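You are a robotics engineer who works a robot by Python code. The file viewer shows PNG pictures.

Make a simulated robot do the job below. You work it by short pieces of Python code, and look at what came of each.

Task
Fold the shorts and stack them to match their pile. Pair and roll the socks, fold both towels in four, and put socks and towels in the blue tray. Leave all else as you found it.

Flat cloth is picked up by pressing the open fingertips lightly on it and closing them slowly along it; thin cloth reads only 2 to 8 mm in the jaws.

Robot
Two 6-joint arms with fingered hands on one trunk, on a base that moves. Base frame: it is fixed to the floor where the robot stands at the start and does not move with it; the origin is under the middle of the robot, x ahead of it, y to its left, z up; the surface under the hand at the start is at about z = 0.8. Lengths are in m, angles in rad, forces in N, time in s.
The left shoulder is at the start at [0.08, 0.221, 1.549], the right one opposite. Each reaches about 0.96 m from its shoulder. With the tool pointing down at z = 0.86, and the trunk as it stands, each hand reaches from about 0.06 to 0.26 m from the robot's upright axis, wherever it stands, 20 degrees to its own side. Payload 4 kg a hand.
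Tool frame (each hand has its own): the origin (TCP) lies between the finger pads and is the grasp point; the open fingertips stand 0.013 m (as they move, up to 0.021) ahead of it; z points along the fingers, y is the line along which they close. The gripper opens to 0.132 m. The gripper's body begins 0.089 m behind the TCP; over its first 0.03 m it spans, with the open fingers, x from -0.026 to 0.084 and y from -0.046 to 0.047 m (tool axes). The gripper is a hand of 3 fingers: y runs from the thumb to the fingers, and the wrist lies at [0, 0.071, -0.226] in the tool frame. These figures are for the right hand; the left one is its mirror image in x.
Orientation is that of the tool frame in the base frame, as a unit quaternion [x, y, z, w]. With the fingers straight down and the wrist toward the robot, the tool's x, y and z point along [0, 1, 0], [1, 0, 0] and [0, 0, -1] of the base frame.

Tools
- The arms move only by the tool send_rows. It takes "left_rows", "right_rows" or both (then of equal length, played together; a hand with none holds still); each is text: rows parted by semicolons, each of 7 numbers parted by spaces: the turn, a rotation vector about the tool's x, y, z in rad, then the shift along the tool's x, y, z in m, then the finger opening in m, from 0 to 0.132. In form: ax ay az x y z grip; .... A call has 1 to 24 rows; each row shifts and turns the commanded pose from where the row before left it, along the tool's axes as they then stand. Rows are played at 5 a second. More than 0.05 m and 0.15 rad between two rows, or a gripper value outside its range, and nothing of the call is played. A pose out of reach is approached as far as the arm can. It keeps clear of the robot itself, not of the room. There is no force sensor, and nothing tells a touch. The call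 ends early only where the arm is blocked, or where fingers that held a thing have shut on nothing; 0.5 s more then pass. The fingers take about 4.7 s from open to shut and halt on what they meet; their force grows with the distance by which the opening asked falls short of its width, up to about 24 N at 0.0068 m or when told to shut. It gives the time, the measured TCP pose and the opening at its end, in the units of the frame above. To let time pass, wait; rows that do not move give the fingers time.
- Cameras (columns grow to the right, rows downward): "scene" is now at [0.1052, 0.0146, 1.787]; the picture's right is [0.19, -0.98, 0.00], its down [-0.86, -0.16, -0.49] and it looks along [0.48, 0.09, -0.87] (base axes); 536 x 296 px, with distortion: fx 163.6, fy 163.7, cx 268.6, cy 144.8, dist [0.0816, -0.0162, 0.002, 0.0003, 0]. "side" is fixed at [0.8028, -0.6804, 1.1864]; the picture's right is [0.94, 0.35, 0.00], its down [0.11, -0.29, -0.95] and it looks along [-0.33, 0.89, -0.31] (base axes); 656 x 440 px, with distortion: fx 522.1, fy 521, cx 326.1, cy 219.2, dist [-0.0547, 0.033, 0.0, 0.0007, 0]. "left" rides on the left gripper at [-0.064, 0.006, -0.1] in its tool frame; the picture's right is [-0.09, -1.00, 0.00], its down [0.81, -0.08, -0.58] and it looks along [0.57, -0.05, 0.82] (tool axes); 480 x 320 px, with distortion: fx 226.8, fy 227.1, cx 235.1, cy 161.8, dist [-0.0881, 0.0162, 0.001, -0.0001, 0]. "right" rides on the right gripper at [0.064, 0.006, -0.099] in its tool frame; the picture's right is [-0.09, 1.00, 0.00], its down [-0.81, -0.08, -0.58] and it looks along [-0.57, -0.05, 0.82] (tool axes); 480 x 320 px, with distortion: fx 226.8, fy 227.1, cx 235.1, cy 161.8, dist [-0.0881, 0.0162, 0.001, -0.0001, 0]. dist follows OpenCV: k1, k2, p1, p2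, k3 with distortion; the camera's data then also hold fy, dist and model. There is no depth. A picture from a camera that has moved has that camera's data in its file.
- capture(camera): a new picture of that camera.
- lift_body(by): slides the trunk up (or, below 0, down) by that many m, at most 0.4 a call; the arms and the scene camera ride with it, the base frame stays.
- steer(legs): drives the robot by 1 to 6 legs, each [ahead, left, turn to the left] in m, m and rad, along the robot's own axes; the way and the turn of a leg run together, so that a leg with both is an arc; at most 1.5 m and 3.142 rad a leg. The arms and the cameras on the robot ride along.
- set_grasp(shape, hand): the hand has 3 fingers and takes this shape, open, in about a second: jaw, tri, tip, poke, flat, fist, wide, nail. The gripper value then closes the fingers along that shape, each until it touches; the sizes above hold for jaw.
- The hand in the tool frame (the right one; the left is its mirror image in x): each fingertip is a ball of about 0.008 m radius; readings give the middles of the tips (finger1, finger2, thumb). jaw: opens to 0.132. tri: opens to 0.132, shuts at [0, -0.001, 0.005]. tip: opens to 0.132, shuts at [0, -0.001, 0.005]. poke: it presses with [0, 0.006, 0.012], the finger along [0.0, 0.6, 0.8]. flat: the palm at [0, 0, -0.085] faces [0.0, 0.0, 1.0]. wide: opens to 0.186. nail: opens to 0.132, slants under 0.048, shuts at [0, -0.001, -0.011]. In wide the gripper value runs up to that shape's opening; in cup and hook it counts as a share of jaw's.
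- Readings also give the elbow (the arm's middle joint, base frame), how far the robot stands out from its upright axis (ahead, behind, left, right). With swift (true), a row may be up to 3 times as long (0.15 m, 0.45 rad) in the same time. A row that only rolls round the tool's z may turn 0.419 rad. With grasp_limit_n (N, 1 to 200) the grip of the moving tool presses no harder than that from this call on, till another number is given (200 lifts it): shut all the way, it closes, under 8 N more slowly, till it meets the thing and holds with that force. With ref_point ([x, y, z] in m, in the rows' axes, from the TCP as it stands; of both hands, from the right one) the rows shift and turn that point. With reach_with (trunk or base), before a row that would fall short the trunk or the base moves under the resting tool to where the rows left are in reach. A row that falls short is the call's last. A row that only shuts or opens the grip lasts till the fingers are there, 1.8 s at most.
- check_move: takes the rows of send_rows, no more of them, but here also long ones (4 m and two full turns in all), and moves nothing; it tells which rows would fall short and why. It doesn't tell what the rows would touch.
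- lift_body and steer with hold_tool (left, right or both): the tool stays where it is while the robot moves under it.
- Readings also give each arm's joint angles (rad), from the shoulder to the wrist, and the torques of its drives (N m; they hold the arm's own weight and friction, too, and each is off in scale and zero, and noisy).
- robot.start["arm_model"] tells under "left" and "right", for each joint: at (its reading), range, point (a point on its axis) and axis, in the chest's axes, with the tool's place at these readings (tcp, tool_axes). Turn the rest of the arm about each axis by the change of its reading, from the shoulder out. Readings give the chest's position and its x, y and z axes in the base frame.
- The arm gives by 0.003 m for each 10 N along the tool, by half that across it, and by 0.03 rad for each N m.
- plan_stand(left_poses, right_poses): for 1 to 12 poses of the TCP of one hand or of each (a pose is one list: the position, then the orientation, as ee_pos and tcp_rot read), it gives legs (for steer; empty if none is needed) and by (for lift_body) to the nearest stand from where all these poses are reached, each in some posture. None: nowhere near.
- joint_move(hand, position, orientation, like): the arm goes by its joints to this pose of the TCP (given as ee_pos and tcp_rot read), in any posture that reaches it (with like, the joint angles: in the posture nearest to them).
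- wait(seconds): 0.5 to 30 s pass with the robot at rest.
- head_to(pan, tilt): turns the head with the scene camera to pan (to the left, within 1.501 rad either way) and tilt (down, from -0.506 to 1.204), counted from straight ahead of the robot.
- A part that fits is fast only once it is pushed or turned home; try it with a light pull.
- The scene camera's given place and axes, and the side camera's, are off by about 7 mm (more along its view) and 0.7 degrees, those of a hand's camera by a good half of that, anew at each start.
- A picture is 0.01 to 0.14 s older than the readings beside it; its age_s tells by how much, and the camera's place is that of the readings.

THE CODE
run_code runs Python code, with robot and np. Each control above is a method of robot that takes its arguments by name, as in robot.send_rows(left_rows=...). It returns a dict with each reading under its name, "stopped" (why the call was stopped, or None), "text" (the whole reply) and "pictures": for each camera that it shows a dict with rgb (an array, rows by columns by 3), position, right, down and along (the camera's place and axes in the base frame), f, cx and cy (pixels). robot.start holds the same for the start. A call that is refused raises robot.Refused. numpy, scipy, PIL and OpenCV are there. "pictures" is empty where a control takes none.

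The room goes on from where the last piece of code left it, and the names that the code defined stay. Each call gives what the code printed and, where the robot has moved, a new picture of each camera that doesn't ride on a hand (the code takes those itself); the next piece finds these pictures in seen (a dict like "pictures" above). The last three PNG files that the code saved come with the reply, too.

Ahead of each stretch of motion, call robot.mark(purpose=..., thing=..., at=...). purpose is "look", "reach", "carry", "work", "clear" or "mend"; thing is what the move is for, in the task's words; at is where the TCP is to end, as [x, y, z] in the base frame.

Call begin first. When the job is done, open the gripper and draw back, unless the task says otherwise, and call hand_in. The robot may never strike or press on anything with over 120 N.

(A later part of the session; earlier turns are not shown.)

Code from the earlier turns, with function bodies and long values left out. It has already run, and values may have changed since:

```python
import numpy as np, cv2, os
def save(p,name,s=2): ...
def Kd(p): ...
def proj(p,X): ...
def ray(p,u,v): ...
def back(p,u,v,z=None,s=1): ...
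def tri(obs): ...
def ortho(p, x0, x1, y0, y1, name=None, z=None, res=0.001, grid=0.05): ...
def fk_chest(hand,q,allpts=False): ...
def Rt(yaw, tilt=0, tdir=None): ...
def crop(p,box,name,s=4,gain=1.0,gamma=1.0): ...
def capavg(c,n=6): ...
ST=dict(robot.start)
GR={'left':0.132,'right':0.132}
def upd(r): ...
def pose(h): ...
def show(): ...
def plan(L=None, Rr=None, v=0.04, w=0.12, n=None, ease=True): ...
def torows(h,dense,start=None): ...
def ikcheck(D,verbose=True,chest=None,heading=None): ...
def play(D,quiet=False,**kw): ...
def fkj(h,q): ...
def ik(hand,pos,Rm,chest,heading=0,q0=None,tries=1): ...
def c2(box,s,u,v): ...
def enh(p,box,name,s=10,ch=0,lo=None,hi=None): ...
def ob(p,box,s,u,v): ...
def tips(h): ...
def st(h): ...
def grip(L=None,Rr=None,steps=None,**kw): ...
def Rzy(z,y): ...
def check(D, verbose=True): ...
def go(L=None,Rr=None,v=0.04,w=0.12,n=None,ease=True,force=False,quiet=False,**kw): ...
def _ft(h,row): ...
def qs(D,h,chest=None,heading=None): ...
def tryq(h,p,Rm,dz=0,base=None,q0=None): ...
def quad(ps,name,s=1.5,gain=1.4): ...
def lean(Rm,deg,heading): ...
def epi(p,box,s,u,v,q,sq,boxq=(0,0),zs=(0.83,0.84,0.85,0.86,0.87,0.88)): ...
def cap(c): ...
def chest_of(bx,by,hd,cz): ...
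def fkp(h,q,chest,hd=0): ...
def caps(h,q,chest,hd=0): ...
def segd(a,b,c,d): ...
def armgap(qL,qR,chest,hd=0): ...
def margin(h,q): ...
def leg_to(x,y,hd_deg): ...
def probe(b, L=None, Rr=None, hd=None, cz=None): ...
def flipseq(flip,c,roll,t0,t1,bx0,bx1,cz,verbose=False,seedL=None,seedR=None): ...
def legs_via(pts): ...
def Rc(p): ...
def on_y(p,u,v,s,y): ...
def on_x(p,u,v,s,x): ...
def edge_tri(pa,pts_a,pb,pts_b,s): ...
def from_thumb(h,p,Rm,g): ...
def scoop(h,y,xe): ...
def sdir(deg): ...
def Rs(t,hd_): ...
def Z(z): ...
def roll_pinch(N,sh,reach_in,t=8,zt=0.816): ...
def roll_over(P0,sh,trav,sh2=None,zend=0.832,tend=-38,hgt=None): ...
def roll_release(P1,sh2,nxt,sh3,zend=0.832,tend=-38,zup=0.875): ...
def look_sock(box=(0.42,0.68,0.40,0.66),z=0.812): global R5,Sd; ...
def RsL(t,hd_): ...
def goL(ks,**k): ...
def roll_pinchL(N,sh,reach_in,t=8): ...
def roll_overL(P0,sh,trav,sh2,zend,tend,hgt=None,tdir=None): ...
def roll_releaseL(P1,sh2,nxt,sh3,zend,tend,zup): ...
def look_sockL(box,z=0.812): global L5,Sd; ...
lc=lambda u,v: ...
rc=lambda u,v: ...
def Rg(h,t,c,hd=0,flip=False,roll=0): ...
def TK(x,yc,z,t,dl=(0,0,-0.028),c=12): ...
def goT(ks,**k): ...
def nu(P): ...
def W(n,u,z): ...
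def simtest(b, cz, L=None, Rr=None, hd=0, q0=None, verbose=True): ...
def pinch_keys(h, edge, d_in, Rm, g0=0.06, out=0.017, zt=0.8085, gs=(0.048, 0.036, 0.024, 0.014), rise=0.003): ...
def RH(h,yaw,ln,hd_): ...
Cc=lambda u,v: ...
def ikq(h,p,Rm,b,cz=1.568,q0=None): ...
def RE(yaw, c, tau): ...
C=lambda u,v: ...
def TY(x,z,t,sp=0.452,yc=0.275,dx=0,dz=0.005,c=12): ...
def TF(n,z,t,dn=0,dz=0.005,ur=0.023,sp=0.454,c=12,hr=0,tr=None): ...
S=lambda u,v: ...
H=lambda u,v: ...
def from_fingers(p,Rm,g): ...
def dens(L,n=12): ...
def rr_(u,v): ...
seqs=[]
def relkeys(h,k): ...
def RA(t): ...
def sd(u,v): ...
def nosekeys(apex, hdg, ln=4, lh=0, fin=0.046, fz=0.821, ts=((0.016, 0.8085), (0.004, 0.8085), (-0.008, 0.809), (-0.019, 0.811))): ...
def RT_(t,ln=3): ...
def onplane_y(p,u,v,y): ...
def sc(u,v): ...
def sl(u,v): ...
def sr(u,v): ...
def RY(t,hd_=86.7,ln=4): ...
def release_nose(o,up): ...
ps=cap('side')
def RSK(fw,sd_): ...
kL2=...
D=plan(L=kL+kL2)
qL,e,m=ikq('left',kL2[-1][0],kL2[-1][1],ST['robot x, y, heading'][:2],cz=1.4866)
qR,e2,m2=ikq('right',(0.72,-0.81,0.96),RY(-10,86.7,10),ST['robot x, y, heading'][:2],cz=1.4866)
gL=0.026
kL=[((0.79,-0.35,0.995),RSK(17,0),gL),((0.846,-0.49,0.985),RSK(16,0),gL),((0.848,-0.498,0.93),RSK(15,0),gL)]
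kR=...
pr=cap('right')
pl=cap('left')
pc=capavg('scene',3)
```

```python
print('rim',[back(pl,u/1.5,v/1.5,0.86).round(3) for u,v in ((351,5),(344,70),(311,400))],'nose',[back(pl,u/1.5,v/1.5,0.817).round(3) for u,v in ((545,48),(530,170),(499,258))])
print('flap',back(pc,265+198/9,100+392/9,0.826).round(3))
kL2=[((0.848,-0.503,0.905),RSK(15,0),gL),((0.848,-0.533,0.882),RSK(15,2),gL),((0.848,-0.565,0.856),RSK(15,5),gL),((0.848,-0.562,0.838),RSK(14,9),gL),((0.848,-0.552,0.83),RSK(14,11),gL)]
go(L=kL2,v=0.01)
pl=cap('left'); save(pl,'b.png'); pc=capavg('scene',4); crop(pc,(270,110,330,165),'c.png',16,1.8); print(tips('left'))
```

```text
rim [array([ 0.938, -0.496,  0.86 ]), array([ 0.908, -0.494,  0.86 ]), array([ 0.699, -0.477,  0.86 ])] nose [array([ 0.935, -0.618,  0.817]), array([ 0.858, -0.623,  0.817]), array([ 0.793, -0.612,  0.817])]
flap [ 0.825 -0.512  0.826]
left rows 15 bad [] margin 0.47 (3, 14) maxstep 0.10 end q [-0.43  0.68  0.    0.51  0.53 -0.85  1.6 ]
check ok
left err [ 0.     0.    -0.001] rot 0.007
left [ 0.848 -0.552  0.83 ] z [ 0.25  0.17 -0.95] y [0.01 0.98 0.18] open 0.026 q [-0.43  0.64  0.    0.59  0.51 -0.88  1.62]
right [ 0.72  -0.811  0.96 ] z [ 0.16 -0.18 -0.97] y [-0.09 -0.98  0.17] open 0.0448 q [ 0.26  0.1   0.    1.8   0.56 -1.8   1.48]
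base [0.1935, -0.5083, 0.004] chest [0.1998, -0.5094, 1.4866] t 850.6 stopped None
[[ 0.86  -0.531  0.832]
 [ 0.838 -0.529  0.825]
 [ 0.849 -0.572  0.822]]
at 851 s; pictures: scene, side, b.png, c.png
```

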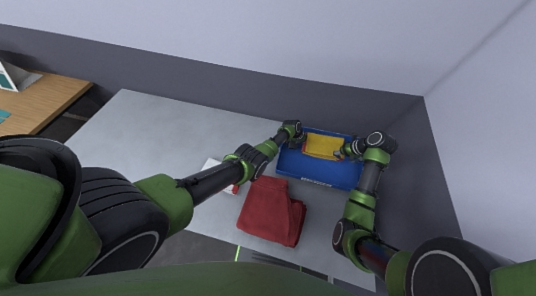

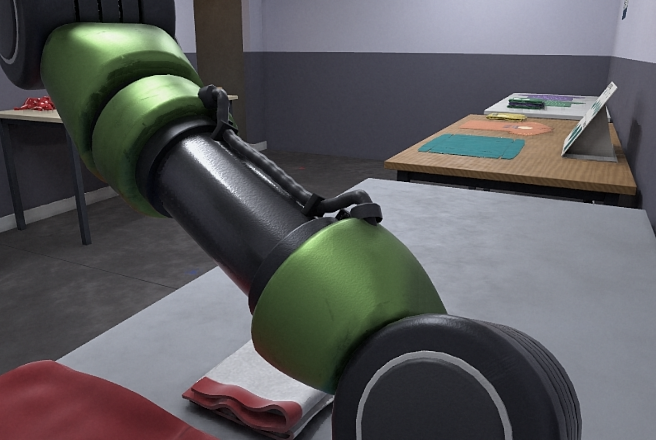

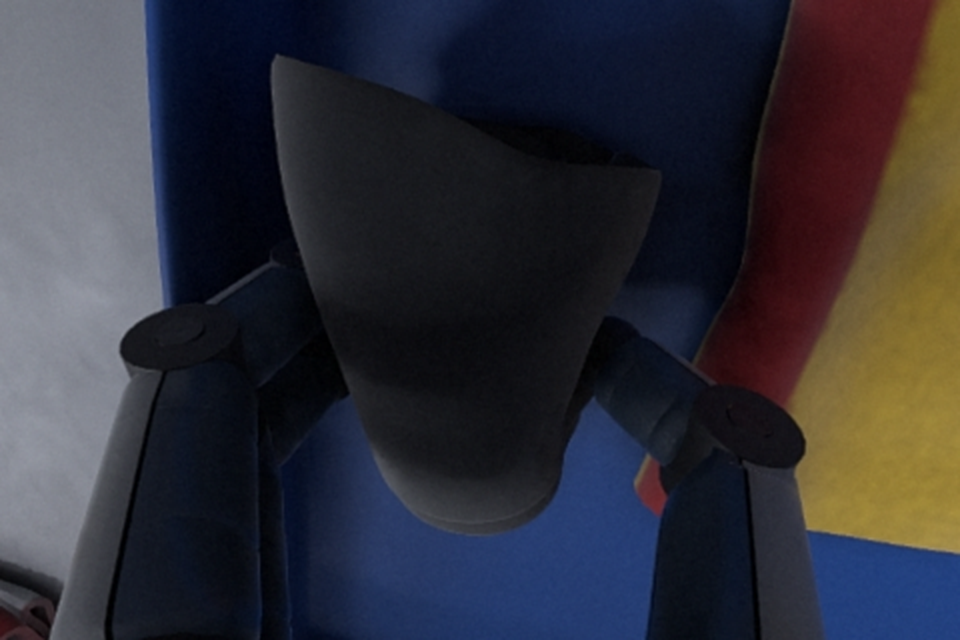

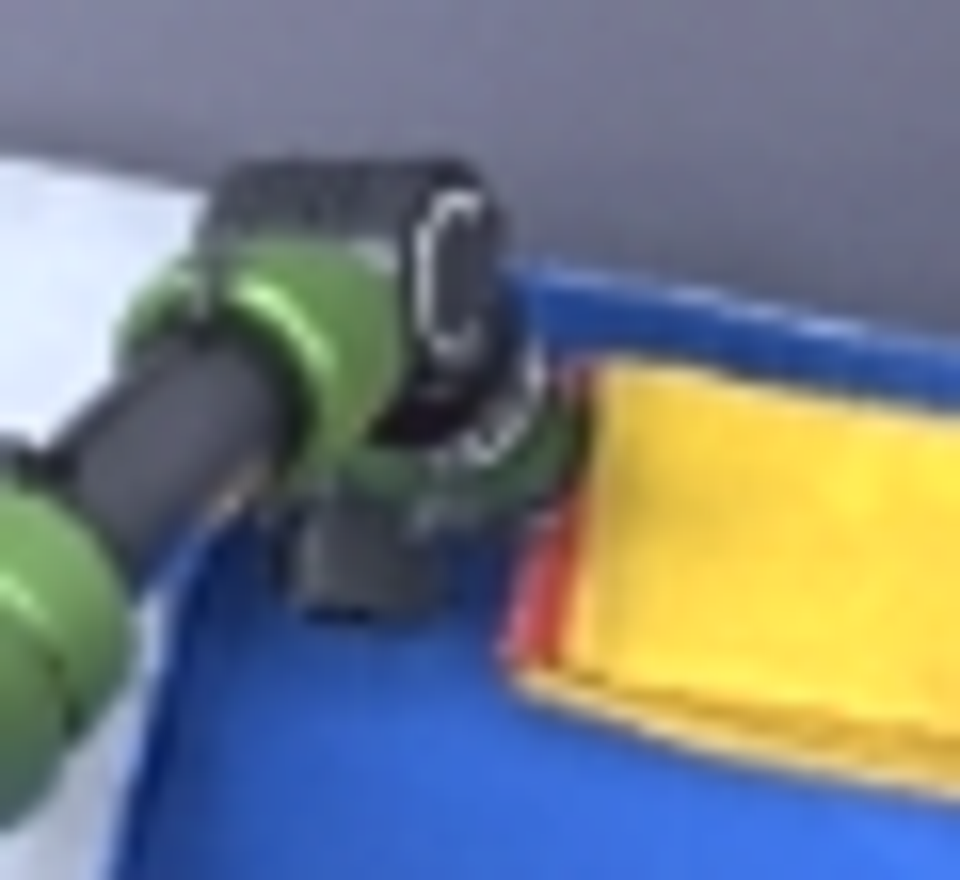

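```python
robot.mark(purpose='clear',thing='socks',at=[0.72,-0.50,0.96])
go(L=[((0.848,-0.557,0.831),RSK(14,11),0.052),((0.848,-0.561,0.832),RSK(14,11),0.074)],v=0.01,n=8,quiet=True)
grip(L=[0.074]); l0=cap('left'); print(tips('left'))
go(L=[((0.81,-0.558,0.836),RSK(16,11),0.075),((0.775,-0.554,0.85),RSK(18,10),0.076),((0.755,-0.55,0.90),RSK(24,6),0.076)],v=[0.012,0.016,0.025])
pl=cap('left'); quad([l0,pl],'b.png',s=1.5,gain=2.2); pc=capavg('scene',4); crop(pc,(270,110,330,165),'c.png',16,1.8)
```

```text
check ok
[[ 0.861 -0.517  0.839]
 [ 0.837 -0.516  0.832]
 [ 0.85  -0.605  0.819]]
left rows 9 bad [] margin 0.53 (3, 0) maxstep 0.15 end q [-0.5   0.16  0.    1.48  0.43 -1.07  1.79]
check ok
left err [-0.     0.001  0.   ] rot 0.005
left [ 0.755 -0.549  0.9  ] z [ 0.41  0.09 -0.91] y [0.01 1.   0.1 ] open 0.0748 q [-0.5   0.16  0.    1.5   0.42 -1.07  1.8 ]
right [ 0.72 -0.81  0.96] z [ 0.16 -0.18 -0.97] y [-0.09 -0.98  0.17] open 0.0448 q [ 0.26  0.1   0.    1.79  0.56 -1.8   1.48]
base [0.1935, -0.5083, 0.004] chest [0.1994, -0.5093, 1.4865] t 855.4 stopped None
at 855 s; pictures: scene, side, b.png, c.png
```

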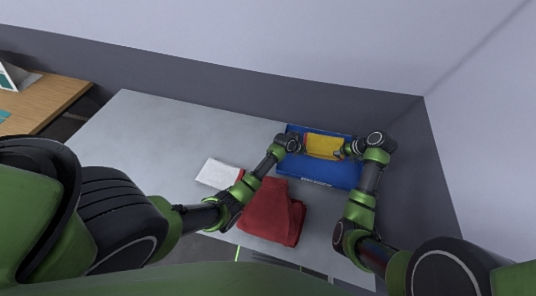

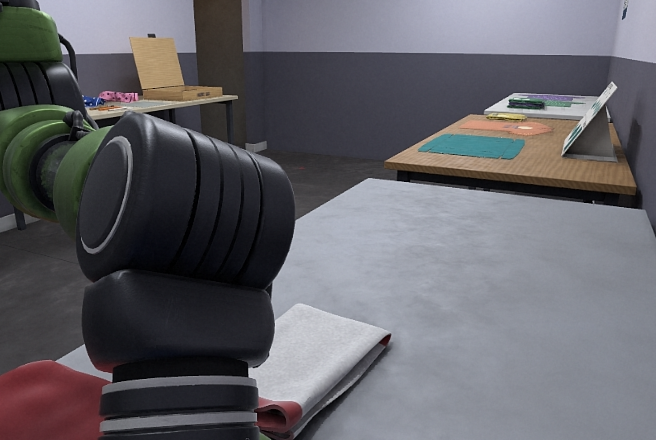

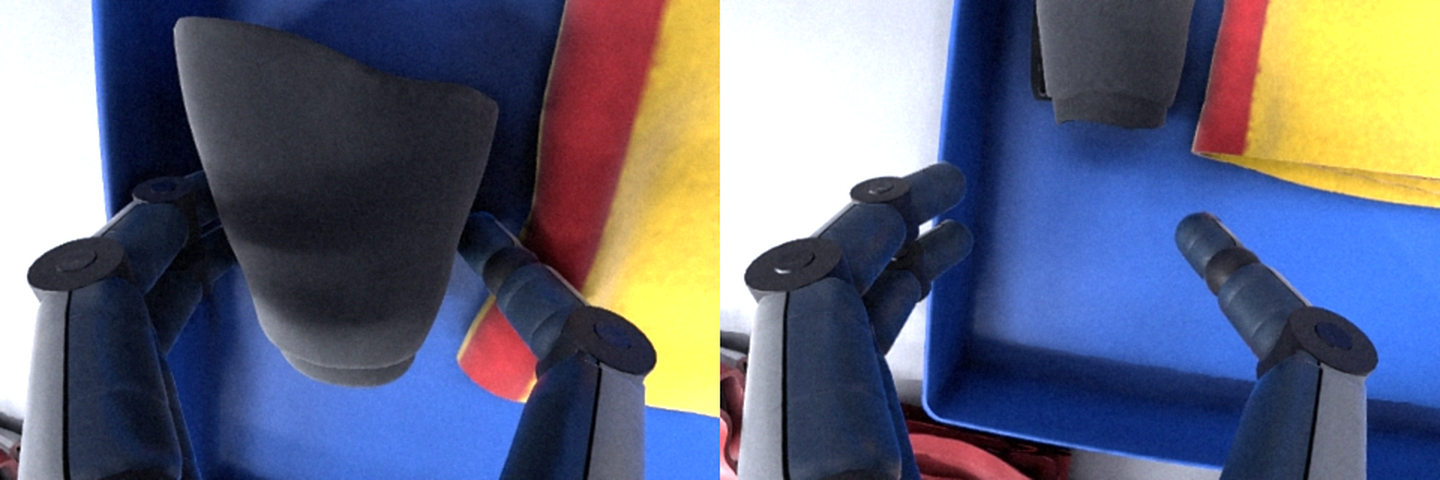

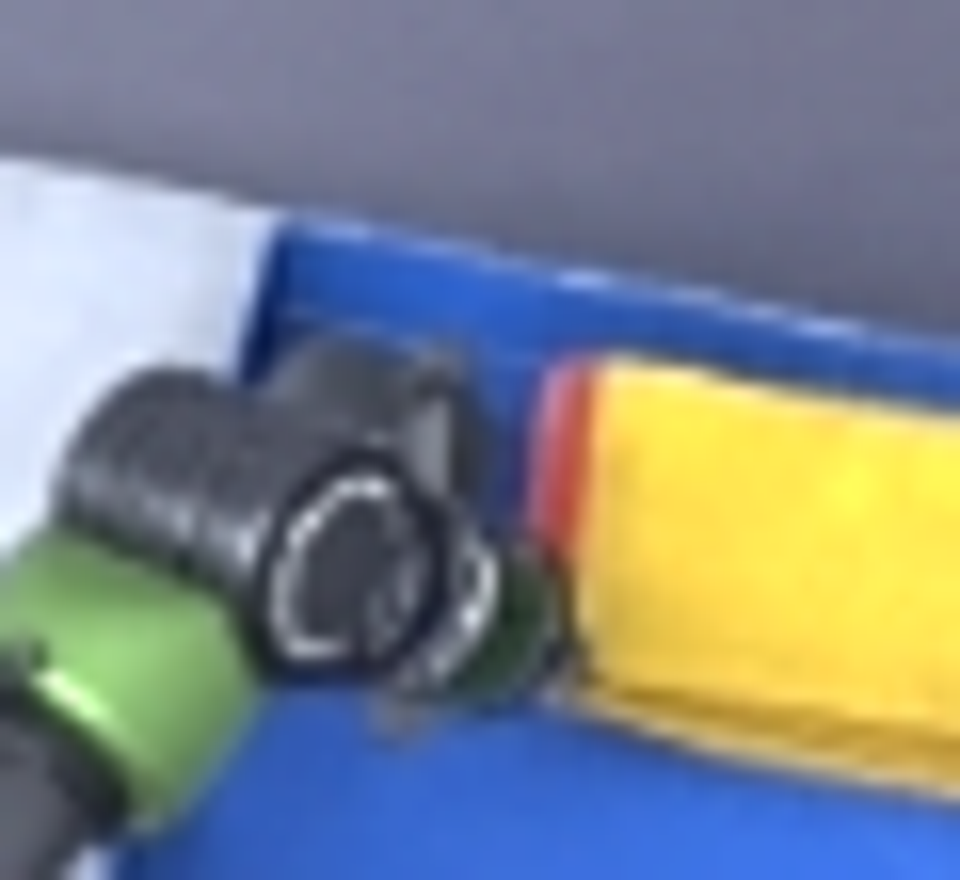

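```python
robot.mark(purpose='reach',thing='white towel',at=[0.57,-0.066,0.82])
ks=nosekeys((0.572,-0.052),82,ln=3)
bx,by,_=ST['robot x, y, heading']; bt=np.array([0.13,-0.17]); sh=np.array([bx-bt[0],by-bt[1],0])
preR=ks[0][0]+[0,0,0.10]+sh
print(preR)
go(L=[((0.73,-0.45,0.97),RSK(28,0),0.07),((0.66,-0.16,1.0),lean(Rt(70),35,0),0.06)],Rr=[((0.70,-0.72,0.96),RY(-10,85,9),0.045),(preR,ks[0][1],ks[0][2])],v=0.04)
pc_t=capavg('scene',4); crop(pc_t,(265,110,380,205),'c.png',10,1.7)
r=upd(robot.steer(legs=legs_via([(bt[0],bt[1],0)]))); show()
pr=cap('right'); save(pr,'b.png'); ps=cap('side'); save(ps,'side.png')
```

```text
[ 0.633 -0.405  0.919]
left rows 13 bad [] margin 0.02 (5, 12) maxstep 0.14 end q [ 0.61 -0.09  0.    2.02  0.78 -1.98  0.71]
right rows 13 bad [] margin 0.22 (5, 0) maxstep 0.09 end q [-0.72  0.2   0.    1.55  0.29 -1.34  2.41]
check ok
left err [ 0.    -0.001 -0.001] rot 0.005
right err [-0.     0.     0.001] rot 0.003
left [ 0.66  -0.161  0.999] z [ 0.57 -0.   -0.82] y [0.28 0.94 0.19] open 0.0612 q [ 0.62 -0.1   0.    2.04  0.78 -1.98  0.71]
right [ 0.633 -0.405  0.919] z [ 0.02 -0.19 -0.98] y [-0.15 -0.97  0.19] open 0.0464 q [-0.72  0.19  0.    1.57  0.3  -1.34  2.41]
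base [0.1934, -0.5083, 0.004] chest [0.1983, -0.5068, 1.4866] t 859.4 stopped None
left [0.603 0.171 0.998] z [ 0.57 -0.01 -0.82] y [0.29 0.94 0.19] open 0.0612 q [ 0.62 -0.1   0.    2.04  0.78 -1.98  0.71]
right [ 0.572 -0.073  0.919] z [ 0.02 -0.2  -0.98] y [-0.16 -0.97  0.19] open 0.0464 q [-0.72  0.19  0.    1.57  0.3  -1.34  2.42]
base [0.1356, -0.1748, -0.016] chest [0.1368, -0.1693, 1.4866] t 862.3 stopped None
at 862 s; pictures: scene, side, c.png, b.png, side.png
```

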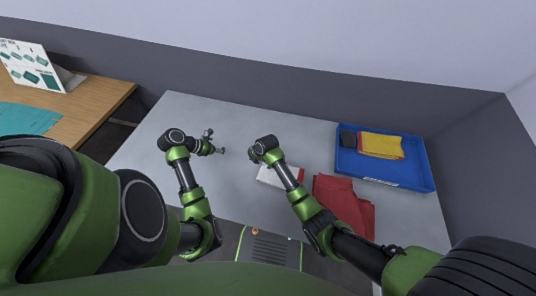

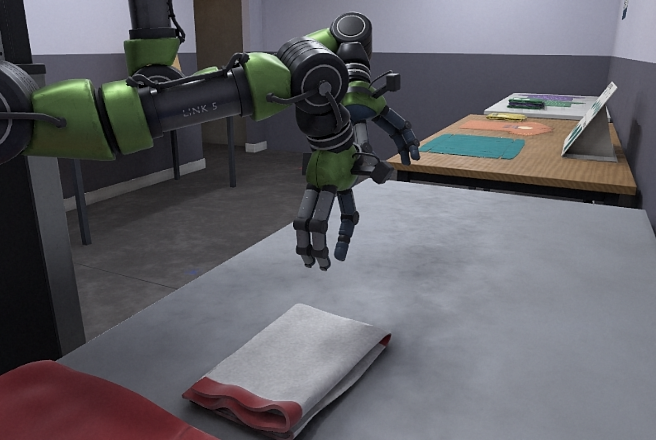

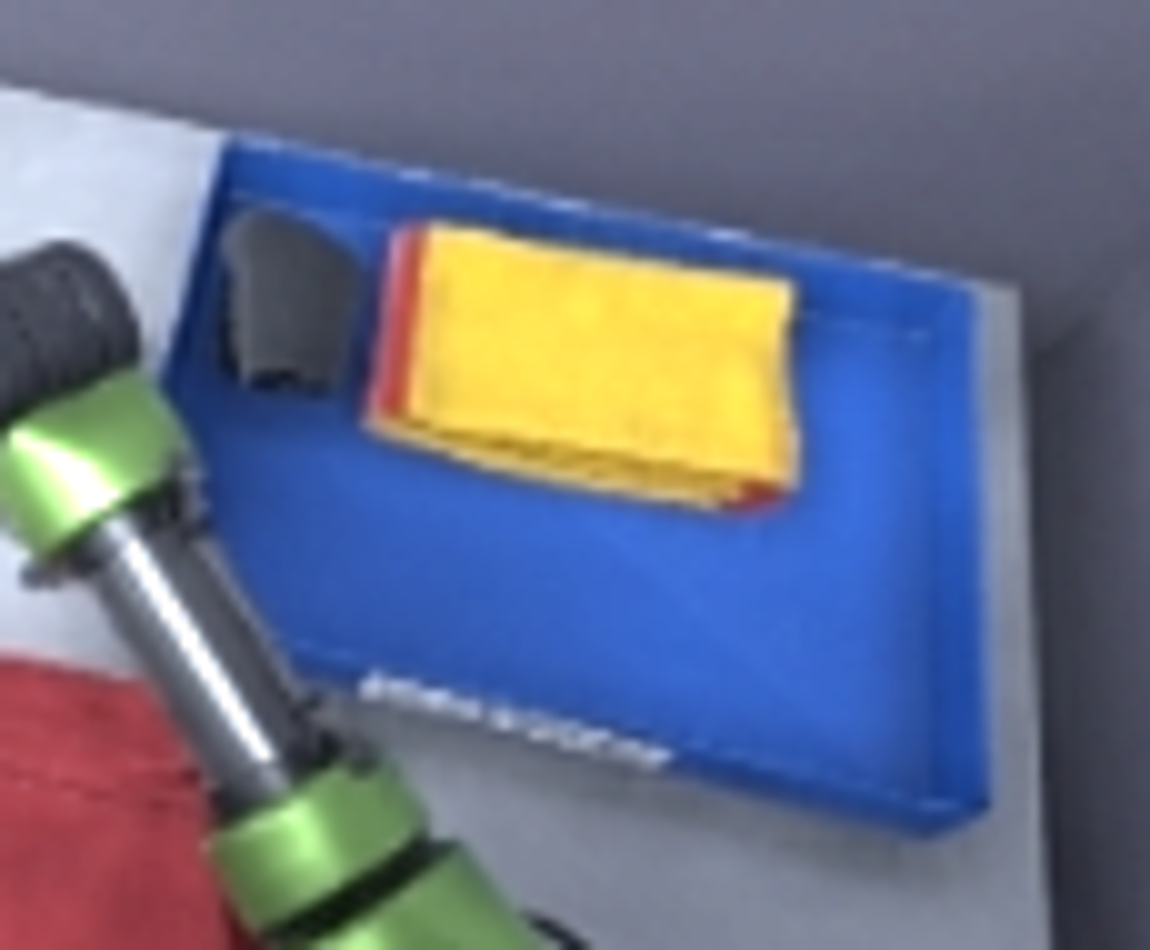

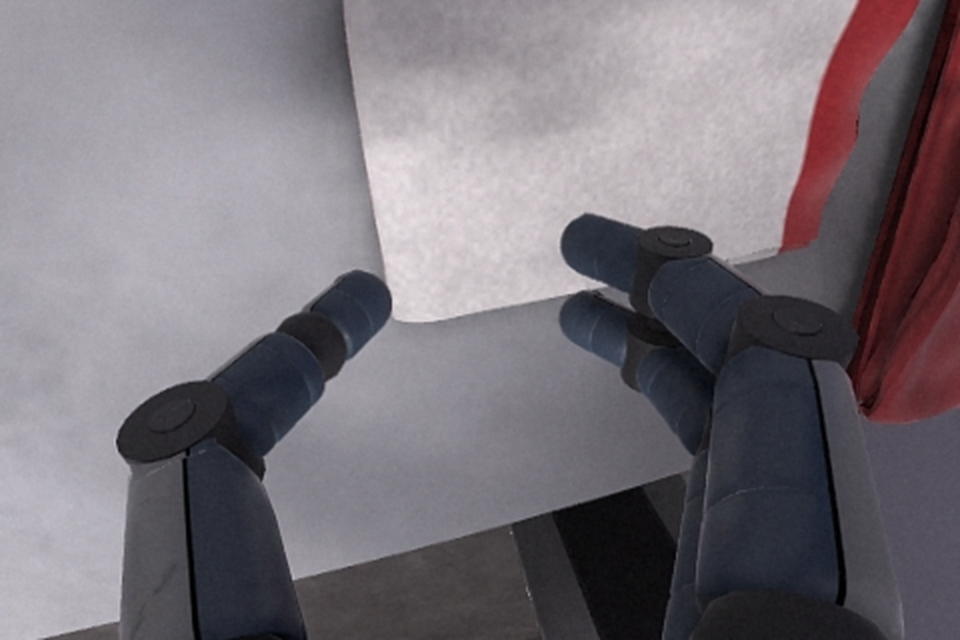

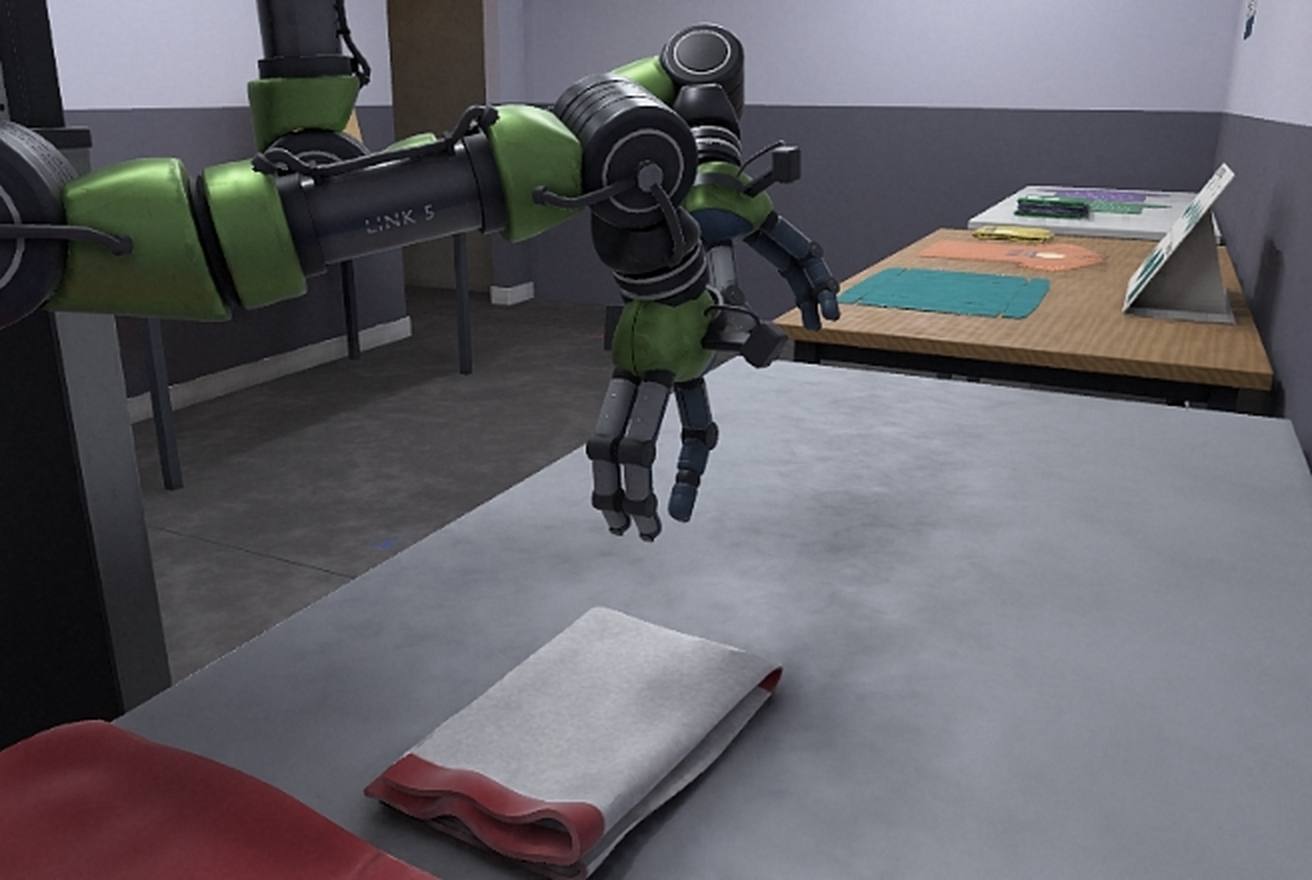

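```python
pl=cap('left'); pc=capavg('scene',3)
for u,v in ((345,5),(364,150),(380,250),(394,318)): print('nose',back(pr,u/2,v/2,0.816).round(3))
print('near corner',tri([(pr,402,322,2),(ps,595,608,2)]),'far corner',back(ps,781/2,672/2,0.812).round(3))
print('end',back(pr,815/2,242/2,0.818).round(3),back(pr,915/2,5/2,0.825).round(3))
crop(ps,(170,290,410,440),'a.png',5,1.3)
```

```text
nose [ 0.651 -0.064  0.816]
nose [ 0.599 -0.052  0.816]
nose [ 0.554 -0.043  0.816]
nose [ 0.517 -0.036  0.816]
near corner (array([ 0.508, -0.039,  0.813]), [0.0034, 0.0034]) far corner [ 0.659 -0.075  0.812]
end [ 0.48  -0.284  0.818] [ 0.597 -0.315  0.825]
at 862 s; pictures: a.png
```

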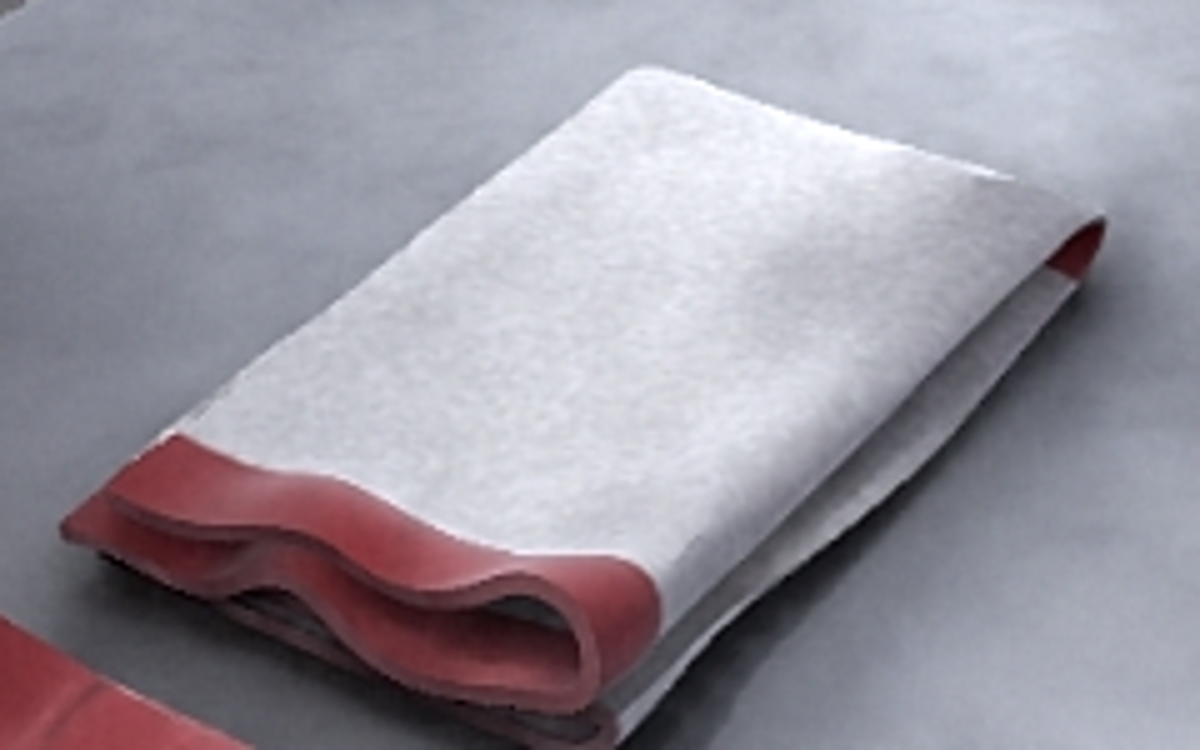

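```python
ks=nosekeys((0.585,-0.049),79,ln=3,lh=-11)
robot.mark(purpose='reach',thing='white towel',at=list(ks[0][0]))
go(Rr=[(ks[0][0]+[0,0,0.025],ks[0][1],ks[0][2]),ks[0]],v=[0.025,0.01],quiet=True,grasp_limit_n=200)
print(tips('right')); p0=cap('right')
go(Rr=ks[1:],v=0.004,n=8,quiet=True)
grip(Rr=[0]); show(); print(tips('right'))
pr=cap('right'); quad([p0,pr],'b.png',s=1.5,gain=1.2); ps=cap('side'); crop(ps,(170,260,410,440),'side.png',5,1.3)
```

```text
check ok
[[ 0.587 -0.097  0.823]
 [ 0.564 -0.092  0.822]
 [ 0.588 -0.034  0.81 ]]
check ok
left [0.603 0.17  0.999] z [ 0.57 -0.01 -0.82] y [0.29 0.94 0.19] open 0.0612 q [ 0.61 -0.1   0.    2.04  0.78 -1.98  0.71]
right [ 0.58  -0.078  0.82 ] z [-0.01 -0.34 -0.94] y [-0.19 -0.92  0.34] open 0.0192 q [-0.76  0.3   0.    1.13  0.18 -1.12  2.44]
base [0.1356, -0.1748, -0.016] chest [0.1366, -0.1704, 1.4866] t 866.4 stopped None
[[ 0.589 -0.093  0.822]
 [ 0.565 -0.09   0.822]
 [ 0.581 -0.069  0.818]]
at 866 s; pictures: scene, side, b.png, side.png
```

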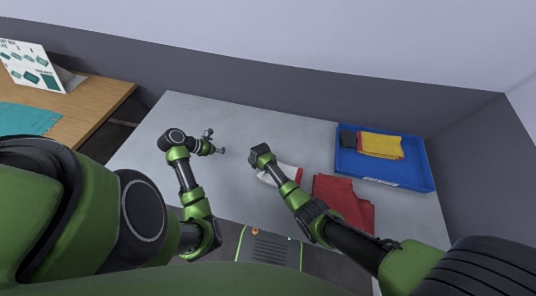

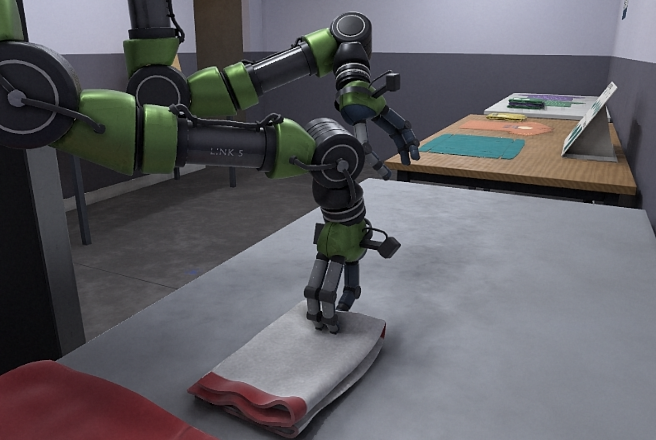

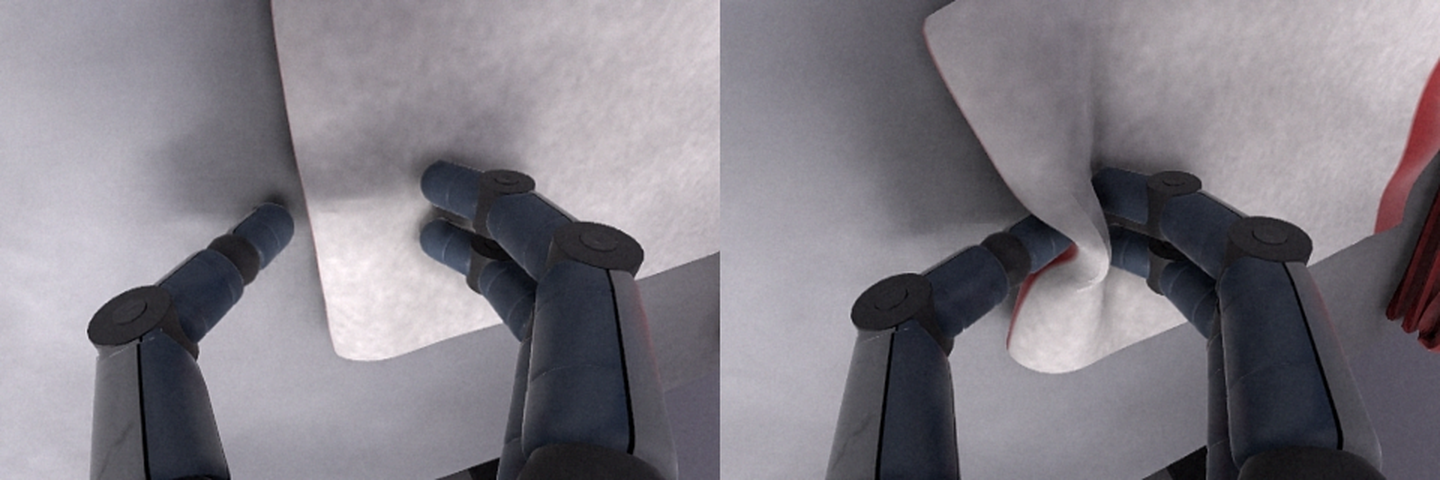

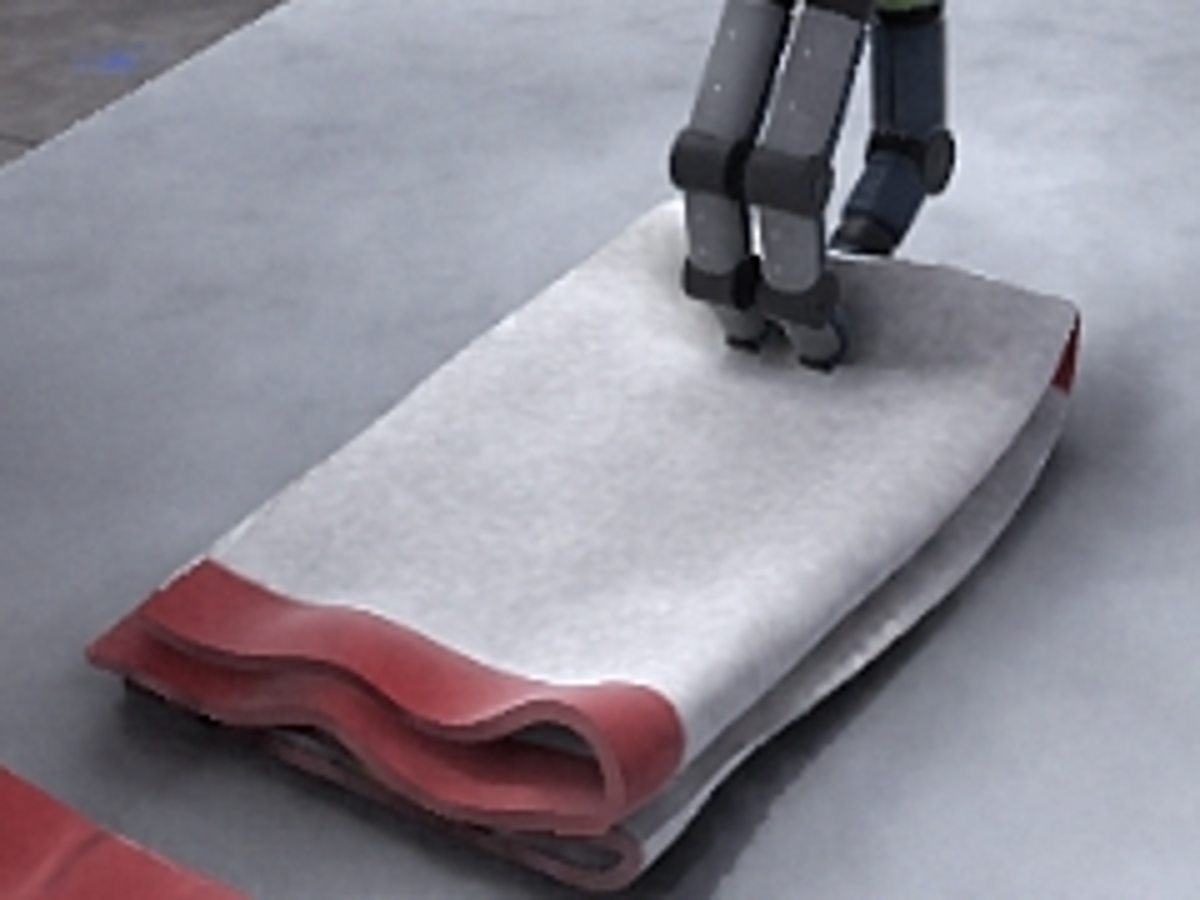

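```python
robot.mark(purpose='carry',thing='white towel',at=[0.706,-0.64,0.835])
go(Rr=[((0.579,-0.087,0.88),lean(Rs(-21,79),3,-11),0),((0.582,-0.125,0.965),lean(Rs(-17,81),3,-9),0),((0.62,-0.145,1.035),RY(-13,85),0),((0.70,-0.15,1.06),RY(-12,90),0)],v=0.02)
r=upd(robot.lift_body(by=0.075)); show()
pr=cap('right'); save(pr,'b.png'); ps=cap('side'); save(ps,'side.png'); pc=cap('scene'); crop(pc,(230,90,340,190),'c.png',9,1.2)
```

```text
right rows 17 bad [] margin 0.24 (5, 14) maxstep 0.08 end q [-0.45  0.47  0.    1.58  0.42 -1.76  2.13]
check ok
right err [-0.001 -0.001 -0.002] rot 0.007
left [0.603 0.17  0.999] z [ 0.57 -0.01 -0.82] y [0.29 0.94 0.19] open 0.0612 q [ 0.62 -0.1   0.    2.04  0.78 -1.98  0.71]
right [ 0.699 -0.151  1.058] z [ 0.07 -0.22 -0.97] y [-0.02 -0.98  0.22] open 0.0164 q [-0.46  0.45  0.    1.61  0.41 -1.76  2.14]
base [0.1356, -0.1749, -0.016] chest [0.1379, -0.1709, 1.4866] t 870.9 stopped None
left [0.603 0.17  1.073] z [ 0.57 -0.01 -0.82] y [0.29 0.94 0.19] open 0.0612 q [ 0.62 -0.1   0.    2.04  0.78 -1.98  0.71]
right [ 0.699 -0.151  1.133] z [ 0.07 -0.22 -0.97] y [-0.02 -0.98  0.22] open 0.0164 q [-0.46  0.45  0.    1.61  0.4  -1.76  2.14]
base [0.1356, -0.1749, -0.016] chest [0.1375, -0.171, 1.5618] t 872.4 stopped None
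at 873 s; pictures: scene, side, b.png, side.png, c.png
```

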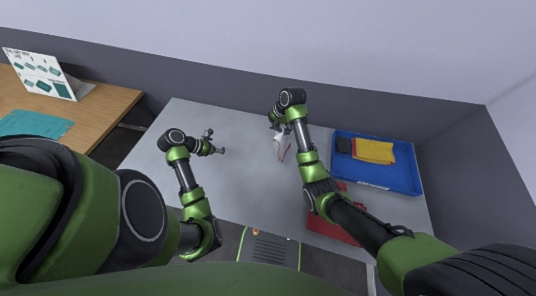

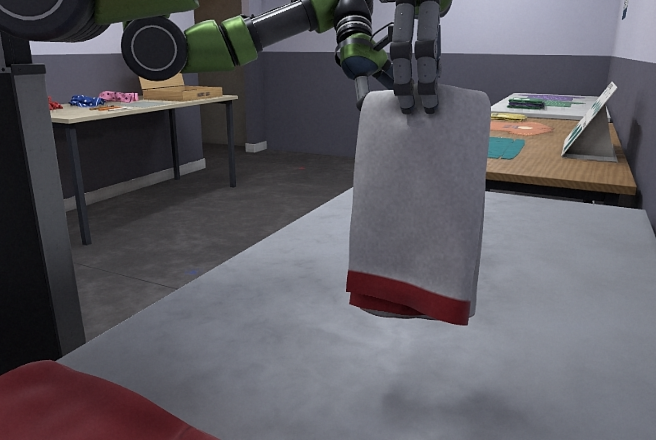

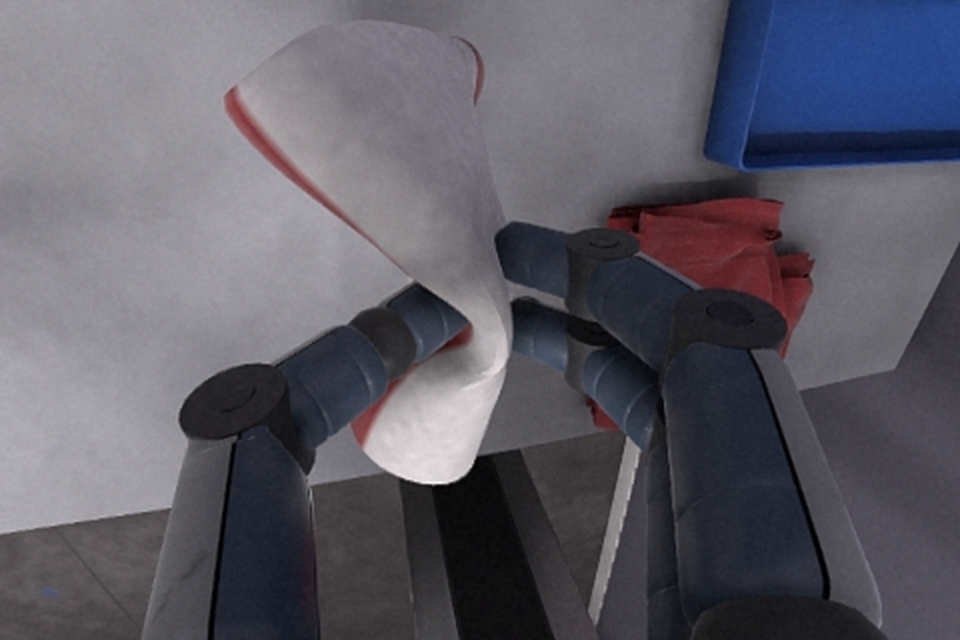

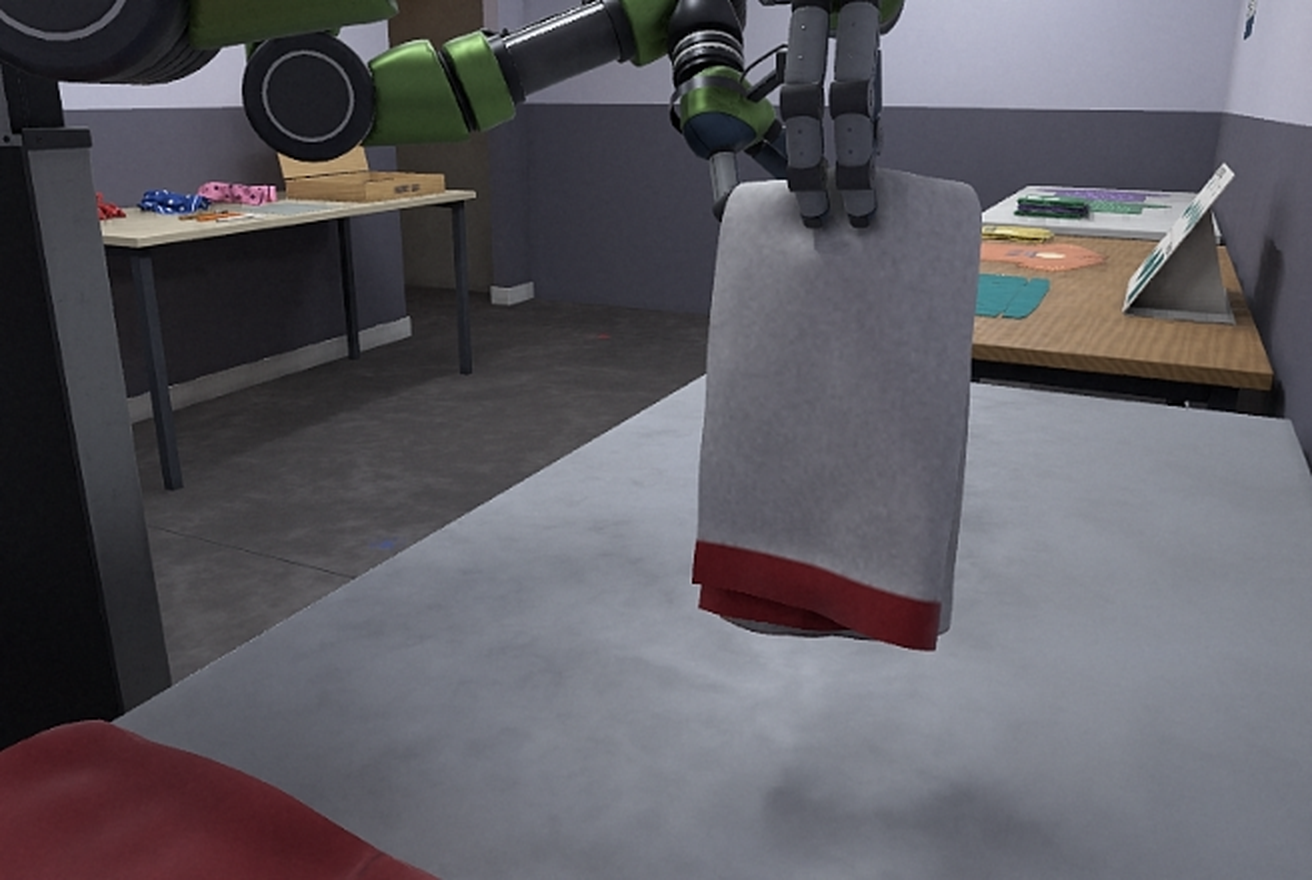

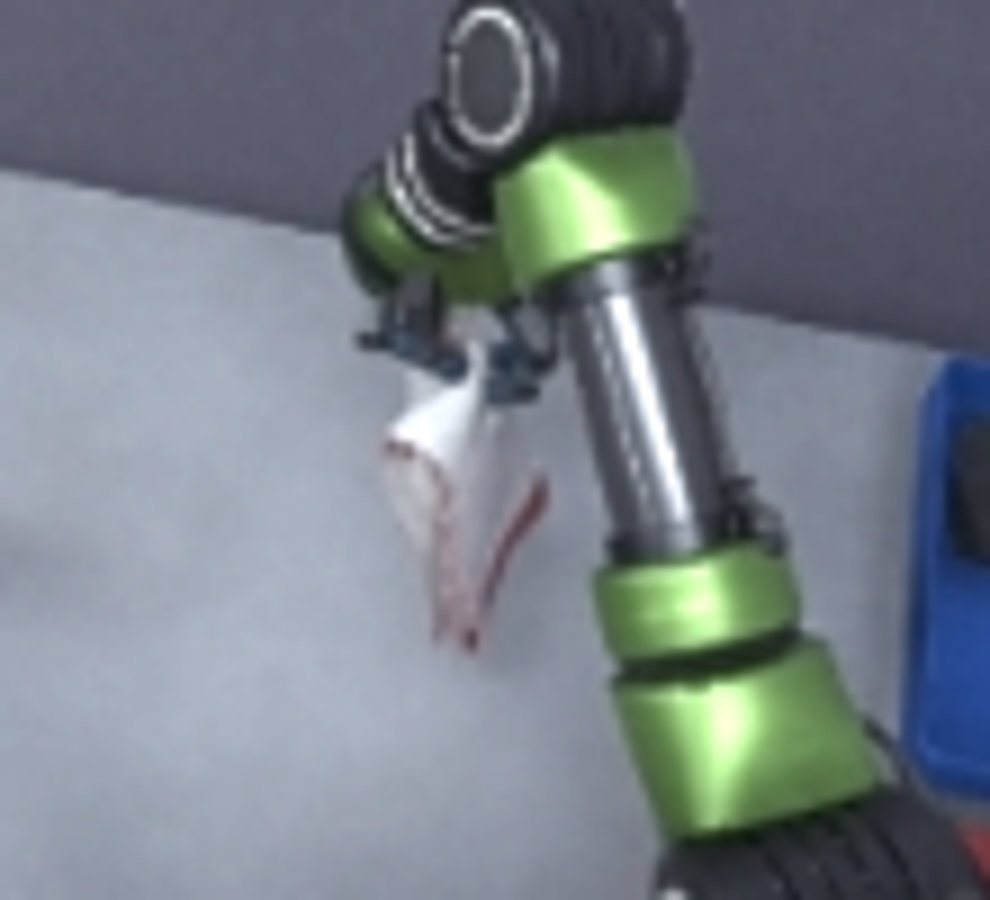

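```python
def sc(u,v): return (pc,230+(u+.5)/9-.5,90+(v+.5)/9-.5,1)
print('near',tri([sc(470,648),(ps,699,607,2)]),'far',tri([sc(548,492),(ps,935,650,2)]))
print('top near',onplane_y(ps,735/2,185/2,-0.125).round(3),'top far',onplane_y(ps,975/2,190/2,-0.105).round(3))
pre=[((0.70,-0.66,1.115),RY(-12,91,4),0),((0.699,-0.868,1.068),RY(-16,94,4),0)]
lay=[((0.699,-0.856,1.045),RY(-16,93,4),0),((0.70,-0.818,1.028),RY(-16,91,4),0),((0.701,-0.764,0.988),RY(-18,89),0),((0.703,-0.706,0.928),RY(-20),0),((0.705,-0.664,0.873),RY(-22),0),((0.706,-0.645,0.835),RY(-22),0)]
for bx in (0.10,0.12,0.14):
    simtest((bx,-0.53),1.5618,Rr=[((0.70,-0.5,1.133),RY(-12,90),0)]+pre+lay)
```

```text
near (array([ 0.633, -0.168,  0.903]), [0.0018, 0.0018]) far (array([ 0.762, -0.202,  0.915]), [0.0068, 0.0068])
top near [ 0.635 -0.125  1.137] top far [ 0.759 -0.105  1.137]
right rows 41 bad [] margin 0.08 (5, 10) maxstep 0.25 end q [-0.24  0.72  0.    0.21  0.39 -0.81  1.6 ]
right rows 41 bad [] margin 0.06 (5, 10) maxstep 0.10 end q [-0.25  0.51  0.    0.6   0.34 -0.98  1.7 ]
right rows 41 bad [] margin 0.03 (5, 10) maxstep 0.10 end q [-0.26  0.41  0.    0.77  0.32 -1.04  1.74]
at 873 s; pictures: none, as the robot has not moved
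```

```python
r=upd(robot.steer(legs=legs_via([(0.115,-0.53,0)]))); show()
go(Rr=pre,v=0.022)
upd(robot.wait(seconds=1.2))
pr=cap('right'); save(pr,'b.png'); pc=cap('scene'); crop(pc,(265,100,400,210),'c.png',9,1.5)
```

```text
left [ 0.577 -0.176  1.073] z [ 0.57 -0.   -0.82] y [0.27 0.94 0.19] open 0.0612 q [ 0.62 -0.1   0.    2.04  0.78 -1.98  0.71]
right [ 0.679 -0.494  1.133] z [ 0.07 -0.22 -0.97] y [ 0.   -0.98  0.22] open 0.0164 q [-0.46  0.45  0.    1.61  0.4  -1.76  2.14]
base [0.1152, -0.53, 0.01] chest [0.1193, -0.5259, 1.5616] t 875.2 stopped None
right rows 19 bad [] margin 0.05 (5, 16) maxstep 0.05 end q [ 0.26  0.36  0.    1.55  0.44 -1.95  1.39]
check ok
right err [-0.    -0.003 -0.002] rot 0.007
left [ 0.577 -0.18   1.074] z [ 0.57  0.   -0.82] y [0.27 0.94 0.19] open 0.0612 q [ 0.62 -0.1   0.    2.04  0.78 -1.98  0.71]
right [ 0.699 -0.871  1.066] z [ 0.09 -0.27 -0.96] y [ 0.04 -0.96  0.28] open 0.0164 q [ 0.26  0.35  0.    1.57  0.45 -1.95  1.4 ]
base [0.1153, -0.5341, 0.014] chest [0.1193, -0.5317, 1.5616] t 880.3 stopped None
at 882 s; pictures: scene, side, b.png, c.png
```

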